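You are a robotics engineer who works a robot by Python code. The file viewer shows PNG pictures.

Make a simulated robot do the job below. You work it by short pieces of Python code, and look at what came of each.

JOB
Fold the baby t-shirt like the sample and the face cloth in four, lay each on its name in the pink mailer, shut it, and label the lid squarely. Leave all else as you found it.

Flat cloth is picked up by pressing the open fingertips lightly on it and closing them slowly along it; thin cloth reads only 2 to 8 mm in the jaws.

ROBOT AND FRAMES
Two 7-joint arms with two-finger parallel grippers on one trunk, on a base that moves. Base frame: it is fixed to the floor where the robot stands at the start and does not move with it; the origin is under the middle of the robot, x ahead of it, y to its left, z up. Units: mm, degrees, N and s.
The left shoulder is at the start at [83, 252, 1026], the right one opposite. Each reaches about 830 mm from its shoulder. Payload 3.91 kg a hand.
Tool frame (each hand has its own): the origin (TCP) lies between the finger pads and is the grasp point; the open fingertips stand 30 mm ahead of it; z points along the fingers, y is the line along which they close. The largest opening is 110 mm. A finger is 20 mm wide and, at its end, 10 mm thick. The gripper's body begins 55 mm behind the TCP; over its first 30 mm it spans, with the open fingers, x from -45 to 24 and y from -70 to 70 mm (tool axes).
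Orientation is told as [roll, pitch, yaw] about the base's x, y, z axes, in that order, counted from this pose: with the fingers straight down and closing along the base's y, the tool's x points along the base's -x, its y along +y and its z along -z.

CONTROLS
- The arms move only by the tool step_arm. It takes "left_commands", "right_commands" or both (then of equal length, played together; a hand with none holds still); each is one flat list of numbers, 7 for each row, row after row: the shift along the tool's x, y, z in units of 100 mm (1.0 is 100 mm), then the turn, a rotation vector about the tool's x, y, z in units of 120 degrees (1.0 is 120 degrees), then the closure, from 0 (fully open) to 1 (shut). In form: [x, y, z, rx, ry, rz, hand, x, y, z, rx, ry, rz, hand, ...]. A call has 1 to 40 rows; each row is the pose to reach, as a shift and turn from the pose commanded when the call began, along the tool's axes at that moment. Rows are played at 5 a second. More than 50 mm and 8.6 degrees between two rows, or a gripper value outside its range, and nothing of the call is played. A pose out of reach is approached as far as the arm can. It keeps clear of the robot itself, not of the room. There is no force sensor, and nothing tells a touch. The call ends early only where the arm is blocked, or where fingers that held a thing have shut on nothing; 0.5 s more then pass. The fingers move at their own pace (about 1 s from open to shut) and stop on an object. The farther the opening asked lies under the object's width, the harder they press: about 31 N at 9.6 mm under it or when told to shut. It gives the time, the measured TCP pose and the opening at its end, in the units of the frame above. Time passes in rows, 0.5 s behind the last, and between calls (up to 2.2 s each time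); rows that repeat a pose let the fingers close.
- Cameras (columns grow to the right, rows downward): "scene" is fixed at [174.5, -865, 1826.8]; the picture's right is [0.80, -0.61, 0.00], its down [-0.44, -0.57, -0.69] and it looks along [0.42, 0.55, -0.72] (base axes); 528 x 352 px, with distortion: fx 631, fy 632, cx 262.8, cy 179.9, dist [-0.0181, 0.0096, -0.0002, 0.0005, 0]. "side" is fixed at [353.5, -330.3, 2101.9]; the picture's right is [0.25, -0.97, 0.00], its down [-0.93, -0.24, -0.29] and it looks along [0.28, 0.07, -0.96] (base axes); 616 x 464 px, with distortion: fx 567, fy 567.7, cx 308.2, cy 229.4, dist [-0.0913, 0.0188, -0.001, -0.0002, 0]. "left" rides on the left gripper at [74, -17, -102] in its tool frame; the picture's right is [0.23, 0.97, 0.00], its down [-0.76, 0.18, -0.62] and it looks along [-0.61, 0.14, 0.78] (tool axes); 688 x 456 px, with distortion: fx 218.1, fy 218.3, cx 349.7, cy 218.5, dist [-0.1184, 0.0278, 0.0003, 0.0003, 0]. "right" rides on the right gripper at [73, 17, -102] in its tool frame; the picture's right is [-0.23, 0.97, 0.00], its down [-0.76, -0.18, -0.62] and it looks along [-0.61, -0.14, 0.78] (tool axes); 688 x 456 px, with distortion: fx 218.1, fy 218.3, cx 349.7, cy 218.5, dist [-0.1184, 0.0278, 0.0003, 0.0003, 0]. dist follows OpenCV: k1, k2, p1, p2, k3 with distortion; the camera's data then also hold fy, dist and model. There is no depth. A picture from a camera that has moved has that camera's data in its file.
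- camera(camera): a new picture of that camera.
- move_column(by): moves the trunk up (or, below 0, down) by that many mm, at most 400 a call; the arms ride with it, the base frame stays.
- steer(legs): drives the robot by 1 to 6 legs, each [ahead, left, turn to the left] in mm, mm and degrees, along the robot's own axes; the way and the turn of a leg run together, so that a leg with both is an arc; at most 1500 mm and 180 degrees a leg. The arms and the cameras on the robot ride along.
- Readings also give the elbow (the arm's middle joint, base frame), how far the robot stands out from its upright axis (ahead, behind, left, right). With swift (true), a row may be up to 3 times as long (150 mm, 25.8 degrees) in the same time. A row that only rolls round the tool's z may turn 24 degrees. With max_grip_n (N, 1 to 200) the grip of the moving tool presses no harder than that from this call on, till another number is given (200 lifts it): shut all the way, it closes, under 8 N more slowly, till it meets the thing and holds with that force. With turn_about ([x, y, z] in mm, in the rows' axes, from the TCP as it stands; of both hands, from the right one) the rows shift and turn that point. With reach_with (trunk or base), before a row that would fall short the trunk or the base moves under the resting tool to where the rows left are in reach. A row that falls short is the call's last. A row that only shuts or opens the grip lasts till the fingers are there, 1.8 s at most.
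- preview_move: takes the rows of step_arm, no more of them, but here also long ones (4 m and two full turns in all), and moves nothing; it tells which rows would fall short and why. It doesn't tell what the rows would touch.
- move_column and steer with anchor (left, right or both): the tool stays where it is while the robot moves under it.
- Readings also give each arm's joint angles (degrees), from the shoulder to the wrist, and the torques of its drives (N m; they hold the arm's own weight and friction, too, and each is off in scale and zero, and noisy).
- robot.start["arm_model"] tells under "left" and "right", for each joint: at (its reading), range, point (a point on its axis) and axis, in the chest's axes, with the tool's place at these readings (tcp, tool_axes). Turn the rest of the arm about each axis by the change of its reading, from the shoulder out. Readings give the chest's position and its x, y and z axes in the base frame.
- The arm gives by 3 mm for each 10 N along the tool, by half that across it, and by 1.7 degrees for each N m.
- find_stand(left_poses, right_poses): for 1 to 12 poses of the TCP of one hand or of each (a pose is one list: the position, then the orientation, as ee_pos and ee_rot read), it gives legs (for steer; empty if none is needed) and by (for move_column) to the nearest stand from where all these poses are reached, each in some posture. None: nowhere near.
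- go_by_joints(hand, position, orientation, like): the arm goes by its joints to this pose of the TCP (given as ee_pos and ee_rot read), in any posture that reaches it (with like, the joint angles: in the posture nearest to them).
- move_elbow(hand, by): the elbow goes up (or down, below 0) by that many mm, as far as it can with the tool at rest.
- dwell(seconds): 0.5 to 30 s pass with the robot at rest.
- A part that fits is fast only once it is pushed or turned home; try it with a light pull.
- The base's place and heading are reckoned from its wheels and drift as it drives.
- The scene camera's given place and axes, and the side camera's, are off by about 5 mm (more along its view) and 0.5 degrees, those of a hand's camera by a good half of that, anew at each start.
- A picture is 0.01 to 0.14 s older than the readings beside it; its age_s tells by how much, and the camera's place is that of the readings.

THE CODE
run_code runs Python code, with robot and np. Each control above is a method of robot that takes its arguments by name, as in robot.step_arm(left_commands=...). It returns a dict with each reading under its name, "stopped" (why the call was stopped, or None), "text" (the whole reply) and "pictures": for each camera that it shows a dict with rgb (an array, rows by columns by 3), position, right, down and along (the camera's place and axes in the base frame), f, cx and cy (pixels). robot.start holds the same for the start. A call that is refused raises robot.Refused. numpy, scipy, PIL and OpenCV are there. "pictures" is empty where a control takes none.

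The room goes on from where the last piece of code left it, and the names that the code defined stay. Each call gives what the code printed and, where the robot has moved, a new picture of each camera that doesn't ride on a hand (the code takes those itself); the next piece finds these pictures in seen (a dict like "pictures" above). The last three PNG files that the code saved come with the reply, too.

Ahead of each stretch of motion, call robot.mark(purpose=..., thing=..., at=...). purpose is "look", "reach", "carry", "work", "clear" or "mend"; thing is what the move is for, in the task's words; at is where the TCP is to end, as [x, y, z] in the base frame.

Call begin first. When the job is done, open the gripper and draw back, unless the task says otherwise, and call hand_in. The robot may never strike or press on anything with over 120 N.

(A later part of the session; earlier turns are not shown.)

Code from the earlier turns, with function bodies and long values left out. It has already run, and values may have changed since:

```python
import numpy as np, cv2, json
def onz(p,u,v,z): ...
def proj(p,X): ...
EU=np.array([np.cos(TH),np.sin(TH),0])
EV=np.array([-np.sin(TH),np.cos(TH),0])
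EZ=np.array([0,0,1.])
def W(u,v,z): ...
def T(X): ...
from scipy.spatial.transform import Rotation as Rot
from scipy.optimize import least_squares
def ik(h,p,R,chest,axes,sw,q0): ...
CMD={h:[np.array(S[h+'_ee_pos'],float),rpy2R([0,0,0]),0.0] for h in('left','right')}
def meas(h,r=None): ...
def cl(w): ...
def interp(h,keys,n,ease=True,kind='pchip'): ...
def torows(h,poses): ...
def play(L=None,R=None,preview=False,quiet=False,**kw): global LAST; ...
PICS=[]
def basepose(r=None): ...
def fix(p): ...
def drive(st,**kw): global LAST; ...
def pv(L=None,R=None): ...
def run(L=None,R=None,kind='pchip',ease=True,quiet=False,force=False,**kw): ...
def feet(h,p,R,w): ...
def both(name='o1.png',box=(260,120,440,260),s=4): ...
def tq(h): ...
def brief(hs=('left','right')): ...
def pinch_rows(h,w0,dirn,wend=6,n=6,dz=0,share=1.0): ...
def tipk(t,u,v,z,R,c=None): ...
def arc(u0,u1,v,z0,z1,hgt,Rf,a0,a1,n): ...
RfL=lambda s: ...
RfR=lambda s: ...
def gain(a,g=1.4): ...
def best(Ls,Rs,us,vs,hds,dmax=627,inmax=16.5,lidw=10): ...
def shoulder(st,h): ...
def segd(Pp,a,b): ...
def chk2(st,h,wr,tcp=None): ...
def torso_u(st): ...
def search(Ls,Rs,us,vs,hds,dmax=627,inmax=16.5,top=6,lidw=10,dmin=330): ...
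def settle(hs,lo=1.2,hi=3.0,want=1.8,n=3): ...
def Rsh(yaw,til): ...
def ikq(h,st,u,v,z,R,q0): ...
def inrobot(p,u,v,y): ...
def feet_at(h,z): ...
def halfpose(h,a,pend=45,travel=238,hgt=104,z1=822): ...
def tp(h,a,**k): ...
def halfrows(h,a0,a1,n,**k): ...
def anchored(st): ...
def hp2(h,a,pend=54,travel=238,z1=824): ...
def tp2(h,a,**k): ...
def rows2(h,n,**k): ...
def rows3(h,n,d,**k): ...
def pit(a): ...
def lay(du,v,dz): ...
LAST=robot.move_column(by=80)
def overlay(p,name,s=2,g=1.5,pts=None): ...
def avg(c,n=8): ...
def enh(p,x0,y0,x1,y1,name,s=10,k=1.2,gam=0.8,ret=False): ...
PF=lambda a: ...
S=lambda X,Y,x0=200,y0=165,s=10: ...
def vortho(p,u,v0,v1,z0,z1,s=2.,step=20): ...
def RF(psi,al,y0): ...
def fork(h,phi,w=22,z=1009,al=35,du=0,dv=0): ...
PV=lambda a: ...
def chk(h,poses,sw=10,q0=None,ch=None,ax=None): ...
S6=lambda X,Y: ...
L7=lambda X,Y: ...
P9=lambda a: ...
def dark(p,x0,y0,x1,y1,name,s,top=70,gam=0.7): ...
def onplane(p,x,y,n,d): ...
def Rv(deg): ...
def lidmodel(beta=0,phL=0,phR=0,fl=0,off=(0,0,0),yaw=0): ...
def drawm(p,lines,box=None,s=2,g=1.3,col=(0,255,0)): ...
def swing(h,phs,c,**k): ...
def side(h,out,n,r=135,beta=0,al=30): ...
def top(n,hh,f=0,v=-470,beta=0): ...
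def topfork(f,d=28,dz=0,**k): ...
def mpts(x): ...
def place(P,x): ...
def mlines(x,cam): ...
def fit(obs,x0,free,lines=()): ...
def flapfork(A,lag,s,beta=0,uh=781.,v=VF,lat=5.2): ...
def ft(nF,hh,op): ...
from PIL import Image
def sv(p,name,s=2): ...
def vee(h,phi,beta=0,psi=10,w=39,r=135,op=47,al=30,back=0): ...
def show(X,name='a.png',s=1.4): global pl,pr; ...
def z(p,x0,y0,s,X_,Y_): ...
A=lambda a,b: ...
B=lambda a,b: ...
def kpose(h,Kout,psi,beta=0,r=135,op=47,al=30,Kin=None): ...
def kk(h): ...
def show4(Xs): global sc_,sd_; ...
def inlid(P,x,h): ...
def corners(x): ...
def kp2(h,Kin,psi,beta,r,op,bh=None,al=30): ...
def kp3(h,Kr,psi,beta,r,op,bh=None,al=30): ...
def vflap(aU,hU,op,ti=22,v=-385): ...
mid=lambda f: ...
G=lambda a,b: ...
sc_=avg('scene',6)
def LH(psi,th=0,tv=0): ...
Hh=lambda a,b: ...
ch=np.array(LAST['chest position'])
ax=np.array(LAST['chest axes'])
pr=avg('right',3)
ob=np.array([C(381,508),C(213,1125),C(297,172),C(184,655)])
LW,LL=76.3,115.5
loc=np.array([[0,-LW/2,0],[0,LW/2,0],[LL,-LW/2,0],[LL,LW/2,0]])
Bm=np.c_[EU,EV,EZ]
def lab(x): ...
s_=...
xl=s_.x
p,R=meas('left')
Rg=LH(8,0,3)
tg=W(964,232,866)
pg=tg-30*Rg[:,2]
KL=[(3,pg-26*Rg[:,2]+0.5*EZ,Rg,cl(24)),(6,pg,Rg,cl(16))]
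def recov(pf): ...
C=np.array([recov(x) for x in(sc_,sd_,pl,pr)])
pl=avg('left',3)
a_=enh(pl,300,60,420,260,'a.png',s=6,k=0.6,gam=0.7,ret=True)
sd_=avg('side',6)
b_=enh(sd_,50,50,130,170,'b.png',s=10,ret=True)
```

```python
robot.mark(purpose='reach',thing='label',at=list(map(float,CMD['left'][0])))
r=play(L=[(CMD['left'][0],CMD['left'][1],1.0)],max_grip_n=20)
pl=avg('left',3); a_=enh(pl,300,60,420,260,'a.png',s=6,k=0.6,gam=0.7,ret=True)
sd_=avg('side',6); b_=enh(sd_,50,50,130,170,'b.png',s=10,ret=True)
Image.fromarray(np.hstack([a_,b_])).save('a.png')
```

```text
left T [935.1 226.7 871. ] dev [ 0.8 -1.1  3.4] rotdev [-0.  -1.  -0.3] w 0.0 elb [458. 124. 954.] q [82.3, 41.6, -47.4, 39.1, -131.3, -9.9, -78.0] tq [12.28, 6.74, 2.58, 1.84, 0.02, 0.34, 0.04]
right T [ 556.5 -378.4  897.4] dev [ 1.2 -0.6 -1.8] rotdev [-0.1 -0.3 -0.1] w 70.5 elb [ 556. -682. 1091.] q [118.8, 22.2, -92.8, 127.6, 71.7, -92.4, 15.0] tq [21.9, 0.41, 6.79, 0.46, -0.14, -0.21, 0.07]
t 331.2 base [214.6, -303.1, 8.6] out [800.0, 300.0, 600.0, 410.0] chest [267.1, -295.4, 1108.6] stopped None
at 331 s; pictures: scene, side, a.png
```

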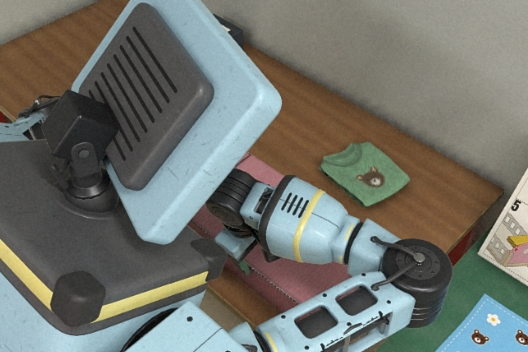

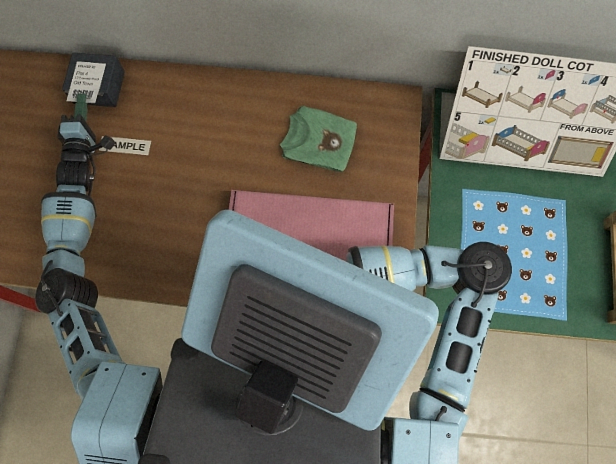

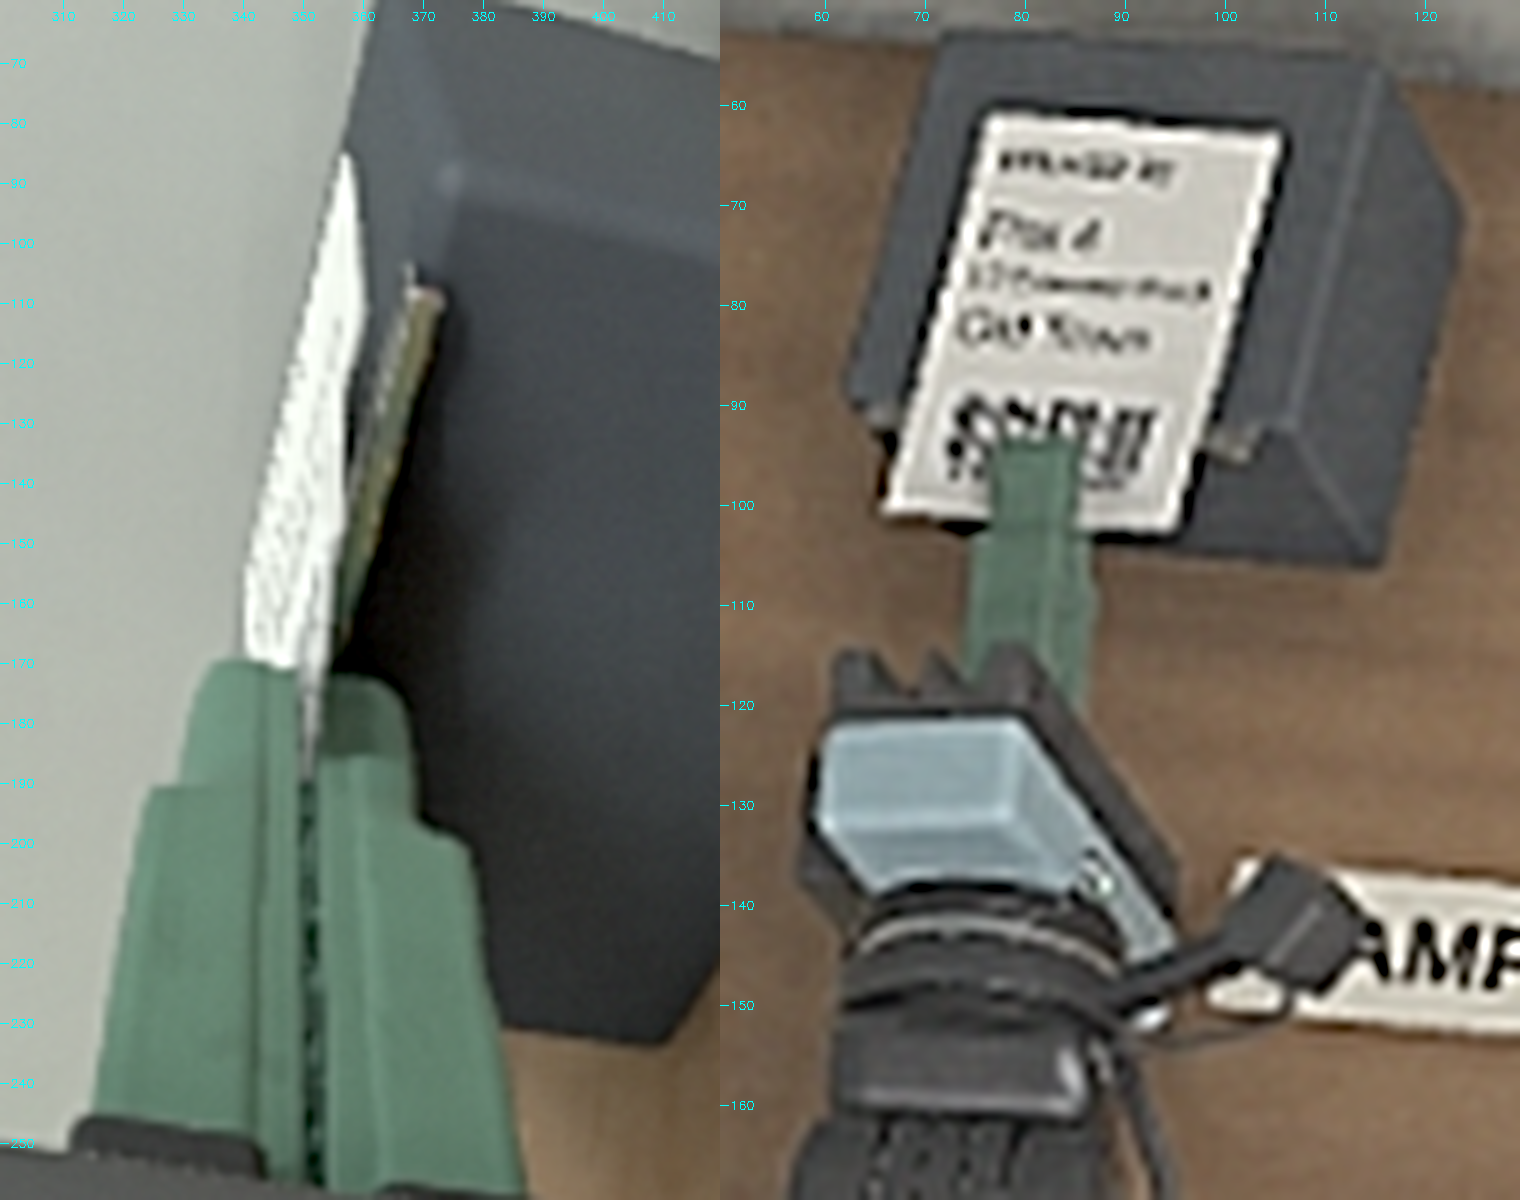

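```python
rr=robot.camera(camera='left'); print(rr['text'][:900])
print(LAST['text'][:600])
pl=avg('left',6); enh(pl,325,75,385,215,'a.png',s=10,k=0.8,gam=0.55); sv(pl,'b.png',2)
print('tip top',T(onz(sd_,81,93.3,888.5)))
```

```text
taken
clock: 331.2
left_ee_pos: [890.1, 365.5, 871.0]
left_ee_rot: [-88.0, -0.1, 106.4]
left_width: 0.0
left_joint angles: [82.3, 41.6, -47.4, 39.1, -131.3, -9.9, -78.0]
left_joint torques: [12.28, 6.74, 2.58, 1.84, 0.02, 0.34, 0.04]
left_elbow: [433.8, 192.0, 954.0]
right_ee_pos: [607.3, -289.9, 897.4]
right_ee_rot: [-16.3, 0.1, 99.1]
right_width: 70.5
right_joint angles: [118.8, 22.2, -92.8, 127.6, 71.7, -92.4, 15.0]
right_joint torques: [21.9, 0.41, 6.79, 0.46, -0.14, -0.21, 0.07]
right_elbow: [653.0, -589.9, 1091.0]
left joints allow a turn about the tool's z of: [110.0, -260.0]
trunk travel lef
tip top [955.8 236.1 888.5]
at 331 s; pictures: a.png, b.png
```

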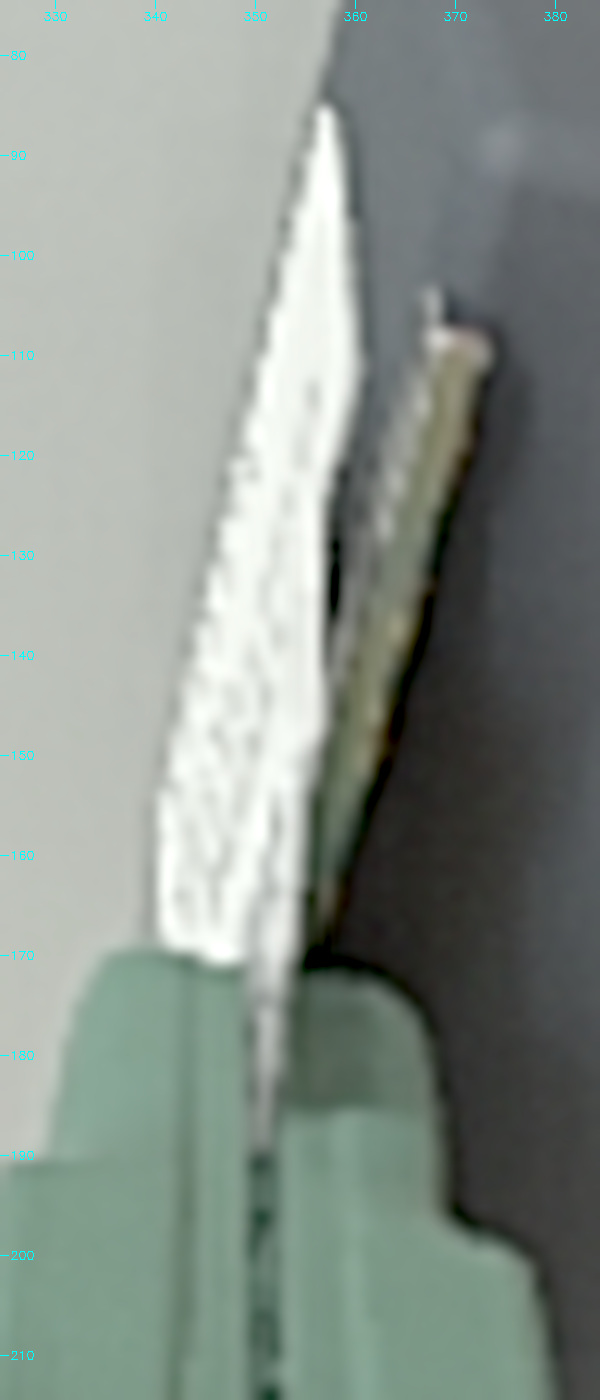

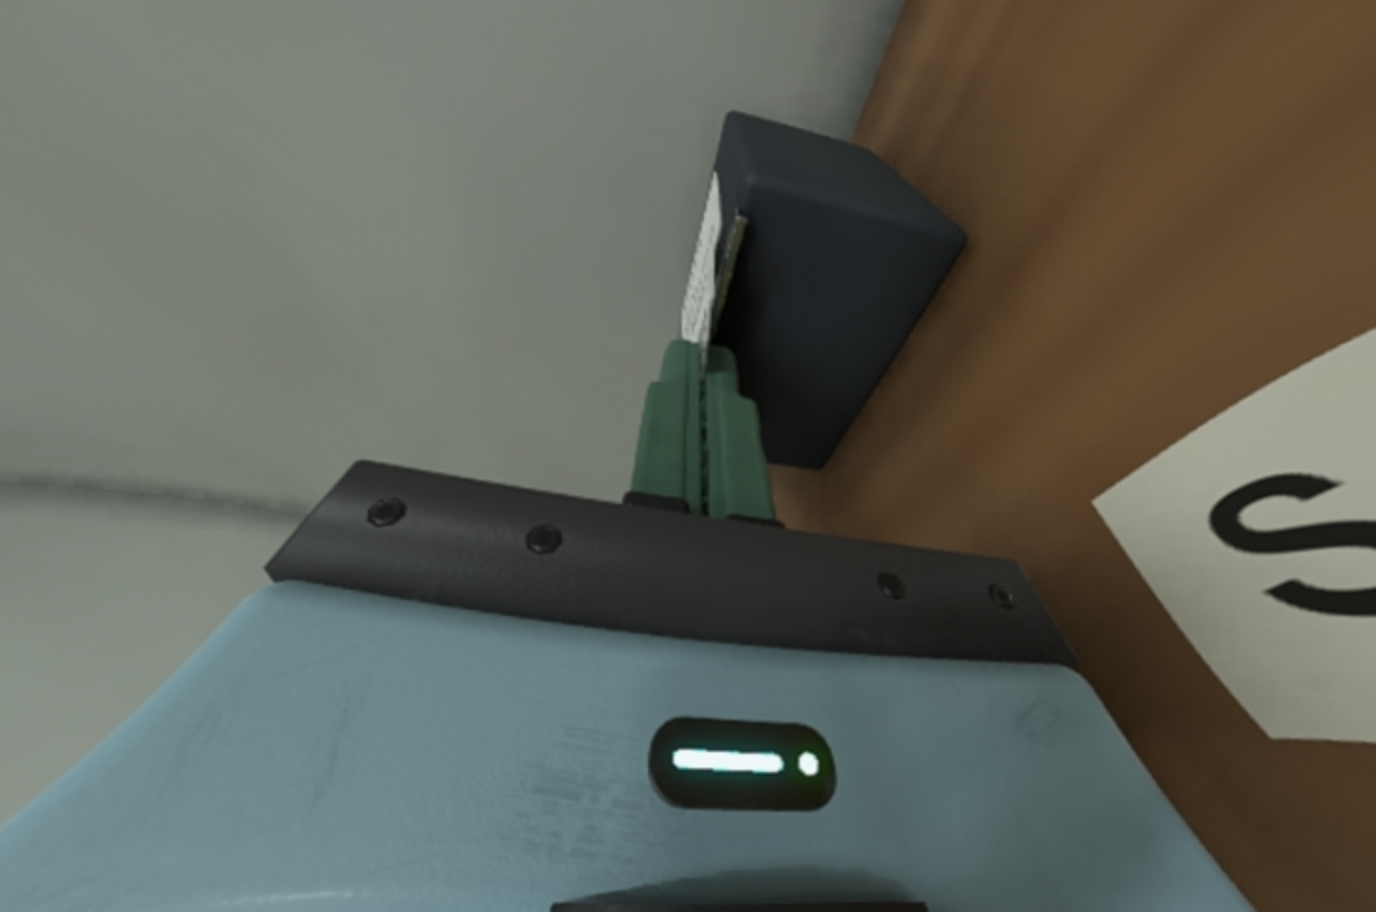

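```python
def lpose(u,v,z,tv,psi=8):
    R=LH(psi,0,tv); return W(u,v,z)-30*R[:,2],R
KL=[(5,)+lpose(970,232,892,14)+(1.0,)]
robot.mark(purpose='work',thing='label (peel it off the printer)',at=list(map(float,KL[-1][1])))
r=run(L=KL)
def lookl():
    global pl,sd_
    pl=avg('left',3); a_=enh(pl,300,40,440,240,'a.png',s=6,k=0.6,gam=0.7,ret=True)
    sd_=avg('side',4); b_=enh(sd_,45,45,125,165,'b.png',s=10,ret=True)
    Image.fromarray(np.hstack([a_,b_])).save('a.png')
lookl()
```

```text
left T [940.7 227.2 897.8] dev [-0.5 -0.6 -1.4] rotdev [-0.2 -0.1  0. ] w 0.0 elb [458. 143. 984.] q [88.2, 46.0, -52.3, 46.3, -130.4, 8.8, -75.7] tq [16.7, 6.3, 5.12, 3.2, 0.09, -0.82, -0.02]
right T [ 556.6 -377.9  897.5] dev [ 1.3 -0.1 -1.7] rotdev [-0.1 -0.3 -0.1] w 70.5 elb [ 556. -682. 1091.] q [118.8, 22.2, -92.7, 127.6, 71.7, -92.4, 15.0] tq [21.13, 0.51, 6.41, 0.49, -0.17, -0.17, 0.07]
t 332.8 base [214.5, -303.1, 8.6] out [800.0, 300.0, 600.0, 410.0] chest [267.3, -294.9, 1108.6] stopped None
at 333 s; pictures: scene, side, a.png
```

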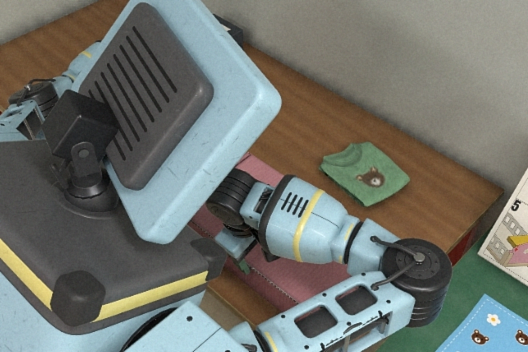

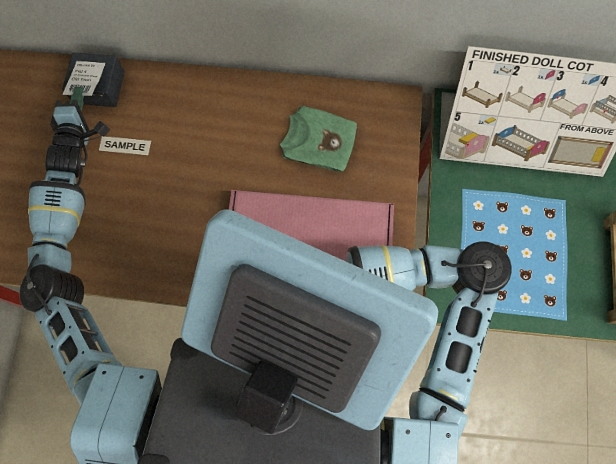

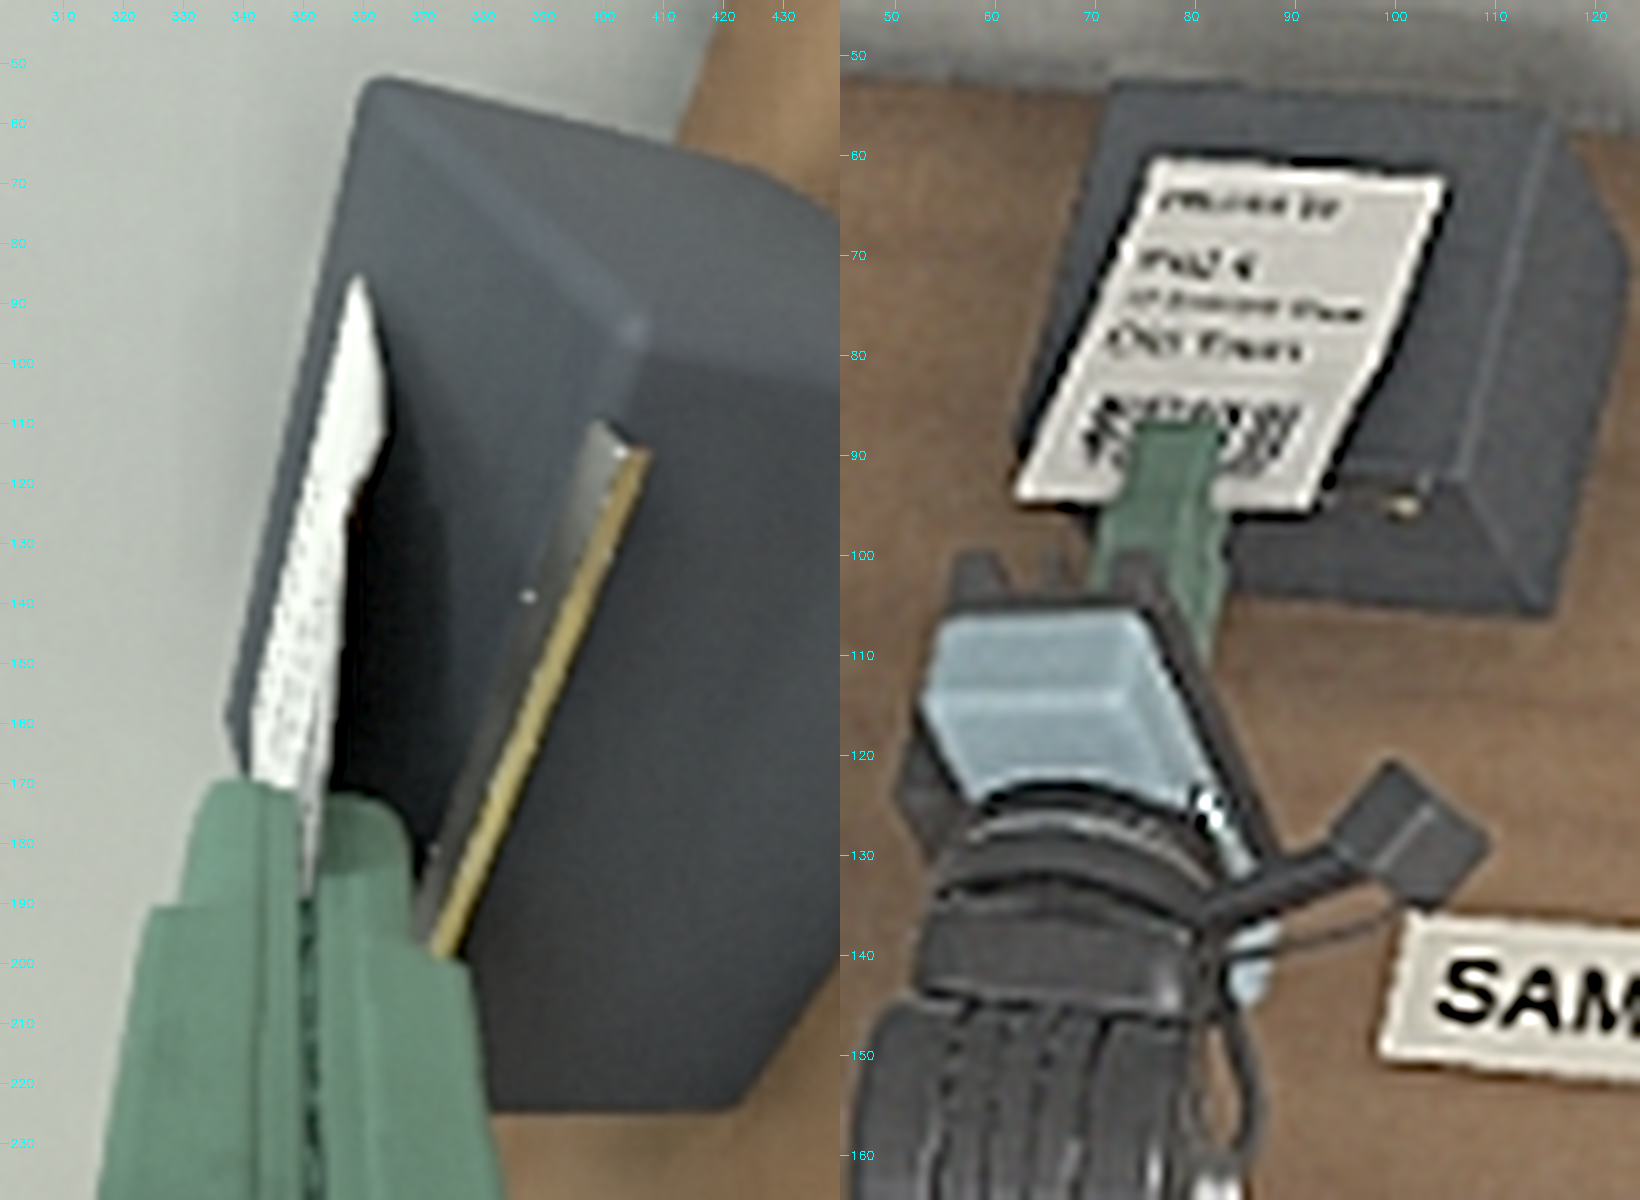

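```python
KL=[(3,)+lpose(972,232,915,15)+(1.0,),(7,)+lpose(950,215,965,15)+(1.0,)]
robot.mark(purpose='carry',thing='label',at=list(map(float,KL[-1][1])))
KR=[(7,CMD['right'][0]+55*EZ+15*EU,None,cl(70))]
r=run(L=KL,R=KR)
pl=avg('left',3); a_=enh(pl,300,40,440,240,'a.png',s=6,k=0.6,gam=0.7,ret=True)
sd_=avg('side',4); b_=enh(sd_,45,45,125,165,'b.png',s=10,ret=True)
Image.fromarray(np.hstack([a_,b_])).save('a.png'); pr=avg('right',3); sv(pr,'b.png',2)
```

```text
left T [921.6 210.  971.7] dev [ 0.3 -0.8 -1. ] rotdev [-0.3  0.1 -0. ] w 0.0 elb [433. 170. 996.] q [86.6, 52.4, -44.4, 64.6, -141.4, 24.4, -65.2] tq [15.49, 7.61, 6.34, 3.56, 0.01, -0.59, -0.02]
right T [ 571.6 -378.1  953.2] dev [ 1.3 -0.3 -1. ] rotdev [-0.1 -0.2 -0.2] w 70.5 elb [ 555. -685. 1126.] q [124.5, 22.6, -87.3, 124.7, 80.2, -94.6, 11.2] tq [21.82, 0.05, 6.78, 0.09, -0.14, -0.17, 0.12]
t 334.5 base [214.6, -303.1, 8.6] out [780.0, 300.0, 600.0, 410.0] chest [267.4, -295.0, 1108.6] stopped None
at 335 s; pictures: scene, side, a.png, b.png
```

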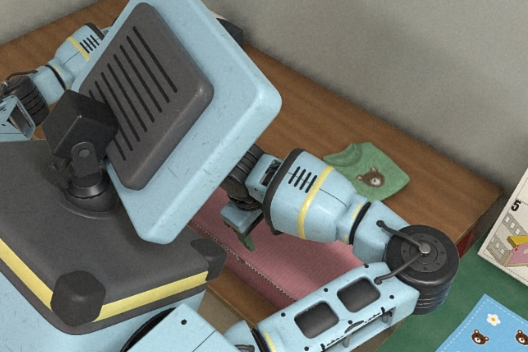

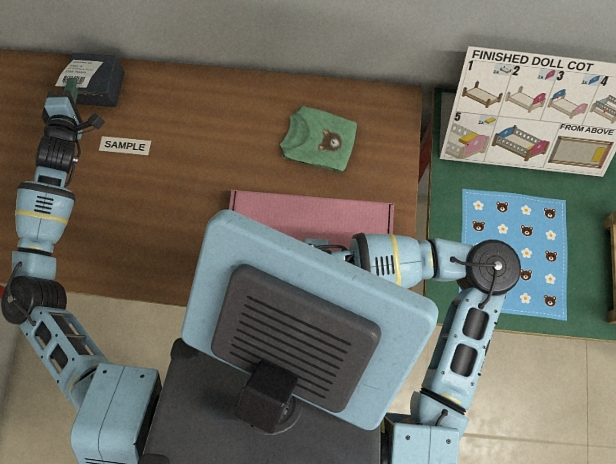

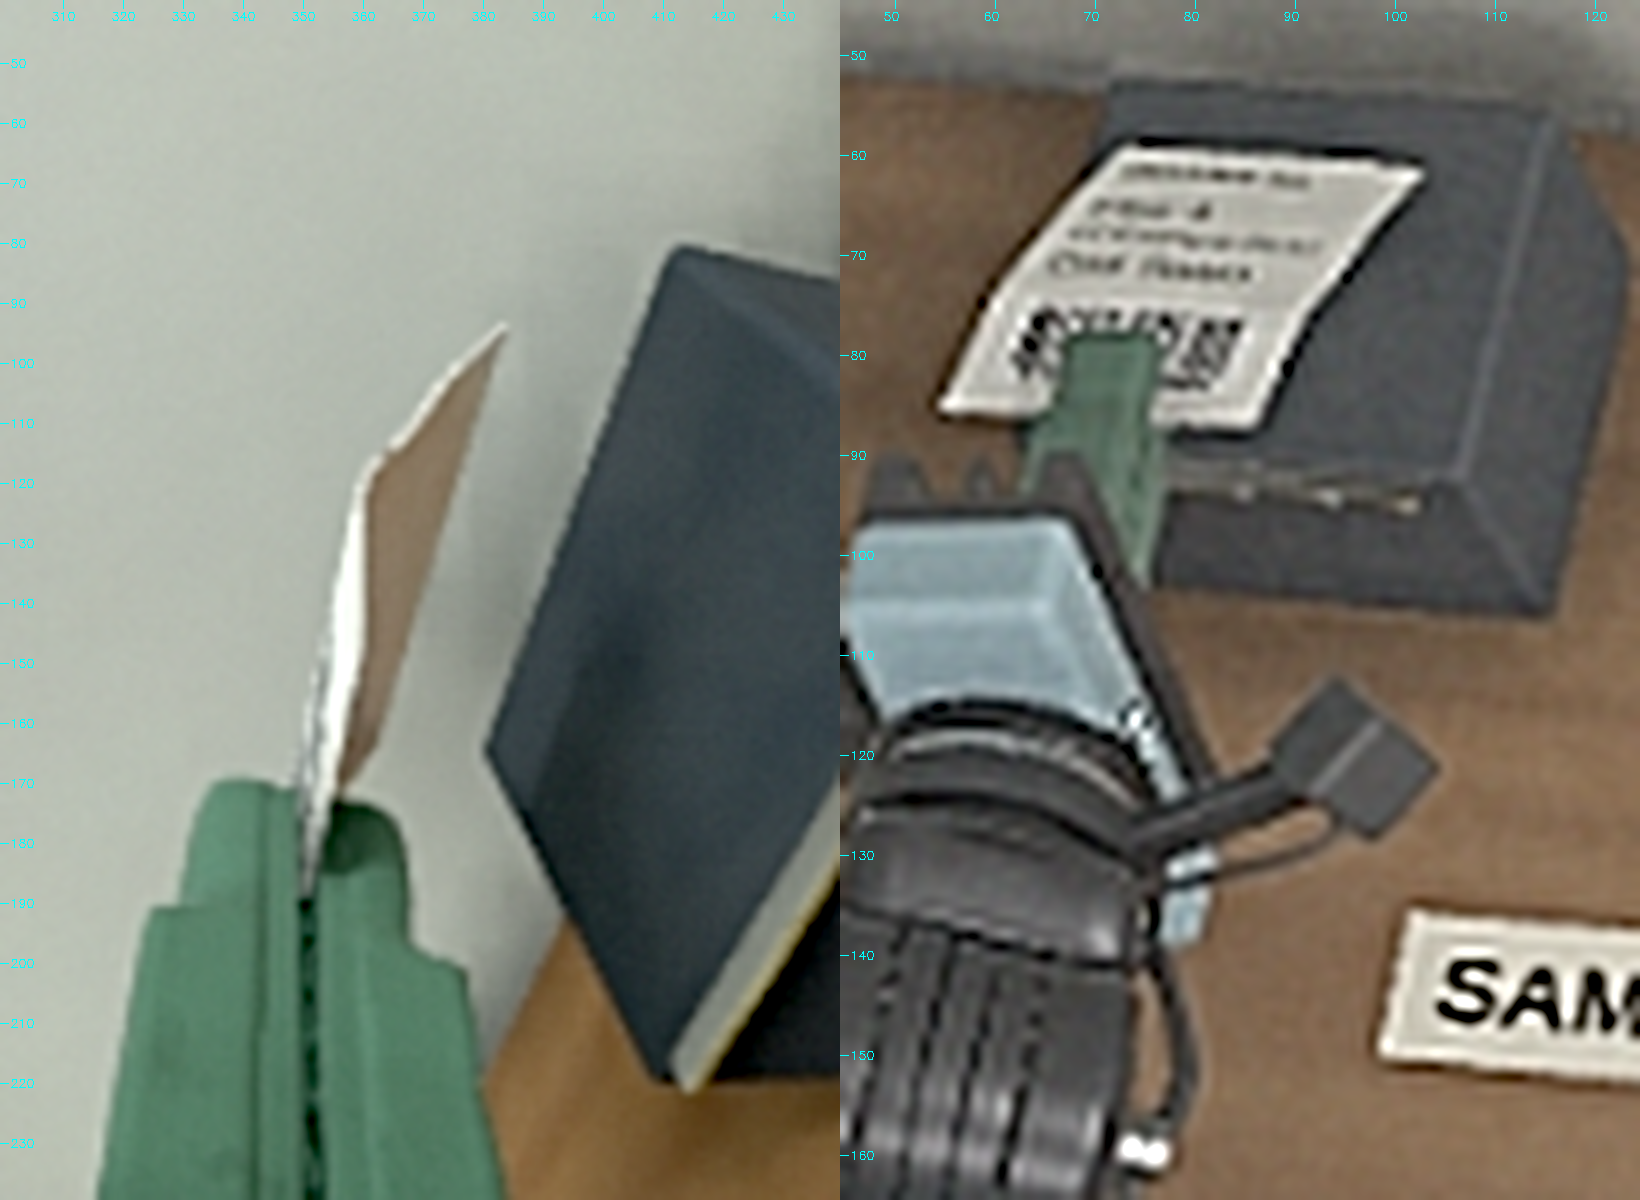

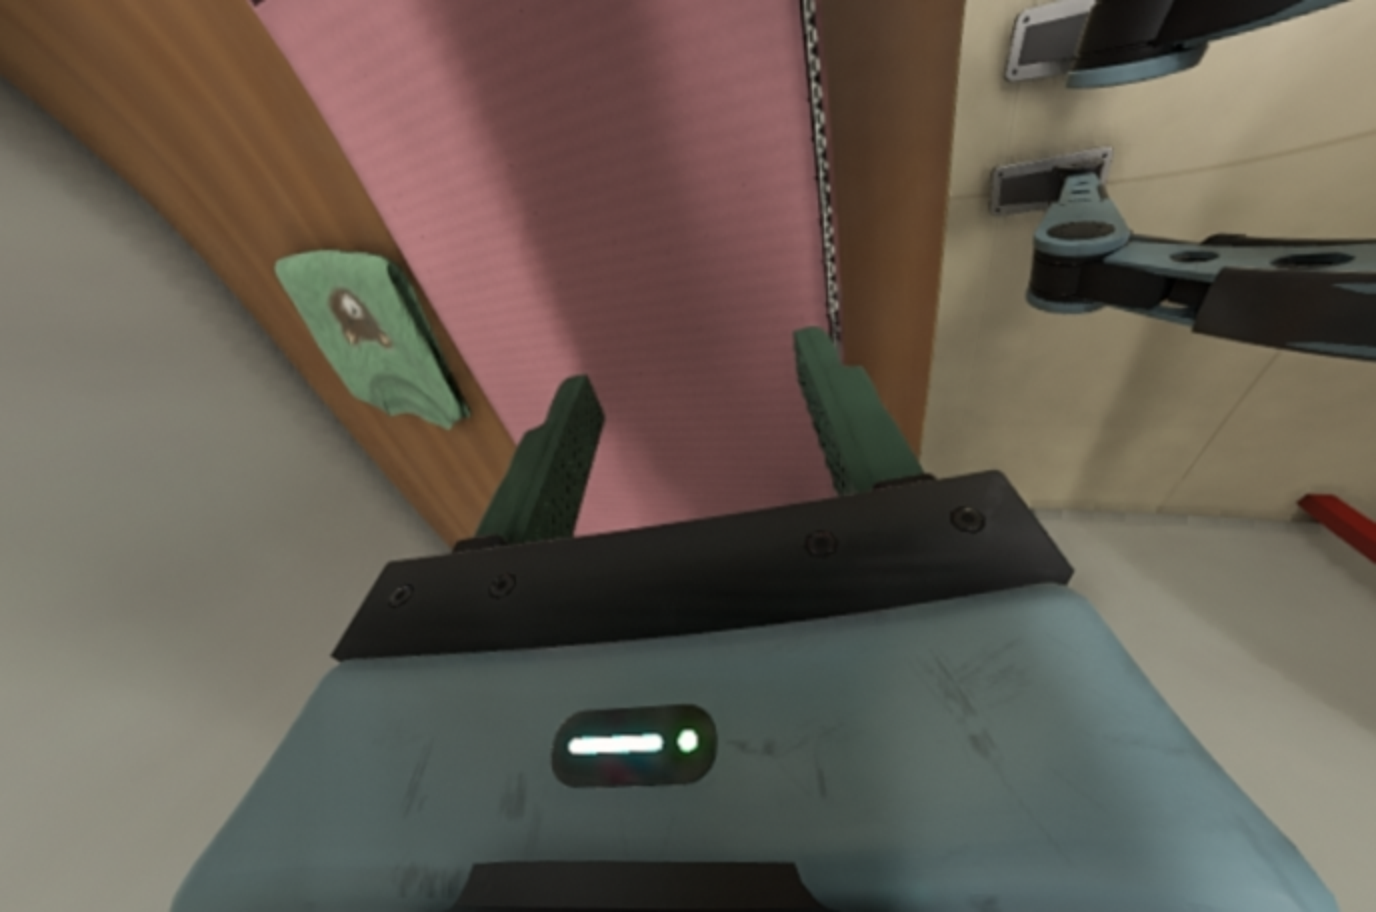

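```python
for off in((0,0),(110,0),(110,130),(130,200)):
    o_=off[0]*EU+off[1]*EV
    pa,Ra=lpose(760,-100,1000,15); pb,Rb_=lpose(615,-364,960,14); pc,Rc_=lpose(615,-364,882,12)
    print(off,pv(L=[(pa+o_,Ra),(pb+o_,Rb_),(pc+o_,Rc_)])[:330])
    for sw in(-15,10):
        o=ik('left',pc+o_,Rc_,ch,ax,sw,np.array([114,10,-110,103,-160,95,15.])); print('   ',sw,o[0].round(0),T(o[2]-o_).round(0),round(o[3]))
# floor beside the robot, from an earlier hand picture
pk=[x for x in PICS if x['name']=='left' and abs(x['clock']-287.5)<0.1][-1]
print('bin',T(onz(fix(pk),528,165,0)),'shelf',T(onz(fix(pk),497,124,0)))
```

```text
(0, 0) left hand would fall short: row 1, 2, 3 (row 1: joint 5 at its end (1 is at the shoulder); short by 231.0 mm and 0.0 degrees; another posture of the arm reaches the last pose; with reach_with the robot looks for a place from which the rows are in reach)
    -15 [  94.   -1. -105.  115. -194.  127.    8.] [ 532. -115.  945.] 394
    10 [ 113.   -8. -118.  115. -165.  127.   35.] [ 558. -155. 1044.] 394
(110, 0) left hand would fall short: row 1, 2, 3 (row 1: joint 5 at its end (1 is at the shoulder); short by 202.0 mm and 0.0 degrees; the last pose is in reach with the trunk moved by 50.0 mm; with reach_with the robot looks for a place from which the rows are in reach)
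    -15 [  94.    4.  -96.  102. -194.  107.    4.] [427. -88. 951.] 451
    10 [ 112.   -1. -113.  102. -172.  108.   25.] [ 455. -113. 1043.] 451
(110, 130) left hand would fall short: row 1, 2, 3 (row 1: joint 5 at its end (1 is at the shoulder); short by 64.0 mm and 0.0 degrees; another posture of the arm reaches the last pose; with reach_with the robot looks for a place from which the rows are in reach)
    -15 [  90.   27.  -92.  120. -199.  102.    1.] [396. -86. 943.] 373
    10 [ 112.   22. -115.  120. -182.  106.   23.] [ 441. -111. 1043.] 373
(130, 200) left hand would fall short: row 2, 3 (row 2: joint 5 at its end (1 is at the shoulder); short by 273.0 mm and 2.0 degrees; another posture of the arm reaches the last pose; with reach_with the robot looks for a place from which the rows are in reach)
    -15 [  85.   39.  -84.  123. -200.   91.   -2.] [335. -93. 942.] 360
    10 [ 111.   36. -114.  123. -188.   96.   20.] [ 388. -108. 1043.] 360
bin [ -894.  -1283.6     0. ] shelf [ -645.1 -1669.2     0. ]
at 335 s; pictures: scene, side
```

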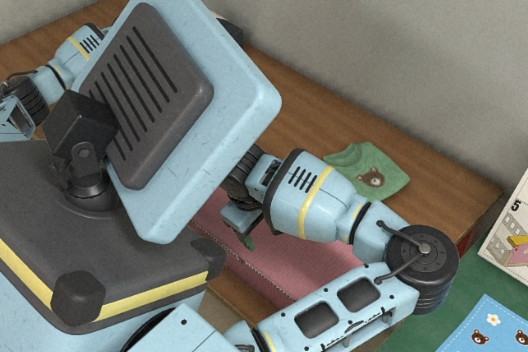

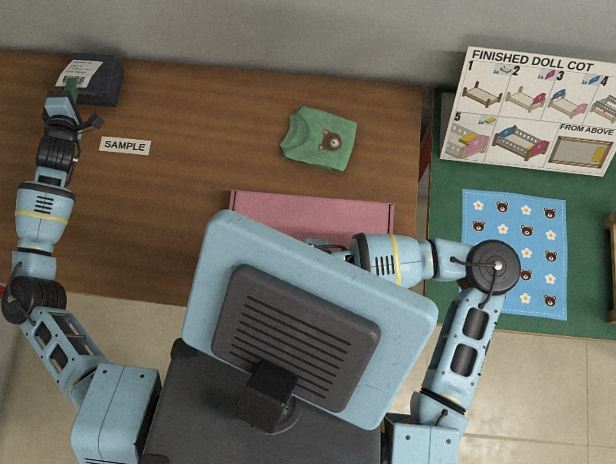

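```python
for off in((0,0),(100,0),(170,0),(100,100),(170,100)):
    o_=off[0]*EU+off[1]*EV
    for tv in(14,25,35):
        pa,Ra=lpose(800,-60,1000,tv); pb,Rb_=lpose(625,-364,965,tv); pc,Rc_=lpose(615,-364,882,tv)
        Ks=[(14,pa+o_*.3,Ra,1.),(28,pb+o_,Rb_,1.),(33,pc+o_,Rc_,1.)]
        t_=robot.preview_move(left_commands=torows('left',interp('left',Ks,33)))['text']
        o=ik('left',pc+o_,Rc_,ch,ax,12,np.array([114,10,-110,103,-160,95,15.]))
        print(off,tv,o[0].round(0),t_[:28],t_[t_.find('('):][:110])
```

```text
(0, 0) 14 [ 115.   -9. -118.  116. -161.  125.   38.] left hand would fall short:  (row 8: joint 5 at its end (1 is at the shoulder); short by 9.0 mm and 0.0 degrees; another posture of the arm
(0, 0) 25 [ 119.   -6. -112.  118. -149.  118.   37.] left hand would fall short:  (row 23: the arm would meet the other arm; short by 24.0 mm and 0.0 degrees; another posture of the arm reache
(0, 0) 35 [ 122.   -4. -108.  118. -138.  111.   35.] left hand would fall short:  (row 23: the arm would meet the other arm; short by 26.0 mm and 0.0 degrees; the last pose is in reach with th
(100, 0) 14 [ 114.   -2. -114.  104. -168.  109.   27.] left hand would fall short:  (row 8: joint 5 at its end (1 is at the shoulder); short by 8.0 mm and 0.0 degrees; the last pose is in reach 
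(100, 0) 25 [ 118.   -0. -110.  105. -155.  103.   25.] left hand would fall short:  (row 23: the arm would meet the other arm; short by 20.0 mm and 0.0 degrees; the last pose is in reach with th
(100, 0) 35 [ 121.    1. -107.  103. -143.   98.   21.] left hand would fall short:  (row 23: the arm would meet the other arm; short by 9.0 mm and 0.0 degrees; the last pose is in reach with the
(170, 0) 14 [ 114.   -0. -112.   92. -170.   96.   22.] left hand would fall short:  (row 8: joint 5 at its end (1 is at the shoulder); short by 8.0 mm and 0.0 degrees; the last pose is in reach 
(170, 0) 25 [ 117.    1. -109.   92. -157.   92.   18.] left hand would fall short:  (row 23: the arm would meet the other arm; short by 8.0 mm and 0.0 degrees; the last pose is in reach with the
(170, 0) 35 [ 120.    2. -106.   90. -144.   88.   12.] left hand would fall short:  (row 27: the arm would meet the other arm; short by 12.0 mm and 0.0 degrees; the last pose is in reach with th
(100, 100) 14 [ 115.   16. -116.  119. -175.  108.   26.] left hand would fall short:  (row 9: joint 5 at its end (1 is at the shoulder); short by 22.0 mm and 0.0 degrees; another posture of the ar
(100, 100) 25 [ 119.   17. -112.  120. -161.  102.   24.] every row is in reach h
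(100, 100) 35 [ 122.   19. -109.  118. -148.   96.   20.] every row is in reach h
(170, 100) 14 [ 114.   17. -113.  107. -176.   95.   22.] left hand would fall short:  (row 9: joint 5 at its end (1 is at the shoulder); short by 21.0 mm and 0.0 degrees; another posture of the ar
(170, 100) 25 [ 118.   18. -110.  107. -161.   90.   18.] every row is in reach h
(170, 100) 35 [ 121.   18. -107.  105. -148.   86.   12.] every row is in reach h
at 335 s; pictures: scene, side
```

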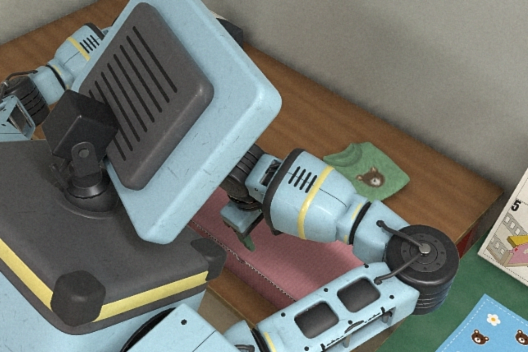

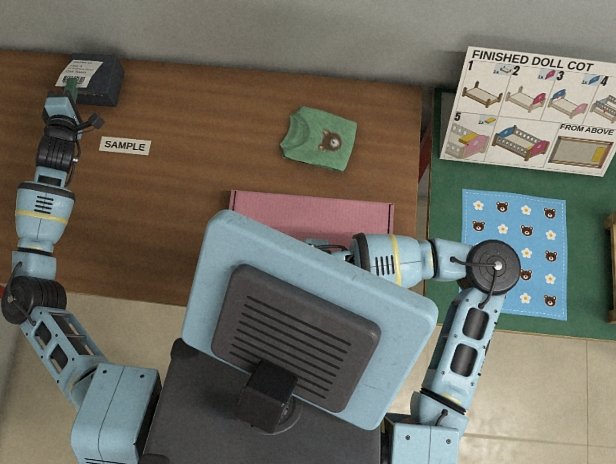

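```python
Z0=CMD['left'][1].copy(); st=T(basepose()[0]); print(st)
robot.mark(purpose='carry',thing='label',at=list(map(float,CMD['left'][0]-110*EU)))
r=drive((st[0]-110,st[1],LAST['robot x, y, heading'][2]-8.7))
sd_=avg('side',6); sc_=avg('scene',6)
enh(sd_,215,180,415,320,'a.png',s=8); enh(sc_,150,130,410,352,'b.png',s=6)
```

```text
[ 166.3 -332.1    0. ]
leg [-110.   -0.] 0.0
left T [809.  210.8 971.8] dev [0. 0. 0.] rotdev [0. 0. 0.] w 0.0 elb [320. 171. 996.] q [86.6, 52.5, -44.4, 64.6, -141.3, 24.4, -65.2] tq [14.92, 7.07, 6.45, 3.52, -0.09, -0.7, 0.02]
right T [ 460.1 -377.7  952.5] dev [0. 0. 0.] rotdev [0. 0. 0.] w 70.5 elb [ 443. -684. 1125.] q [124.4, 22.6, -87.4, 124.7, 80.1, -94.6, 11.1] tq [21.82, 0.75, 6.78, -0.73, -0.16, -0.09, 0.04]
t 336.3 base [103.3, -318.7, 8.8] out [780.0, 300.0, 600.0, 410.0] chest [157.0, -312.1, 1108.7] stopped None
stand [  53.9 -330.7    0. ] 0.10000000000000142
at 336 s; pictures: scene, side, a.png, b.png
```

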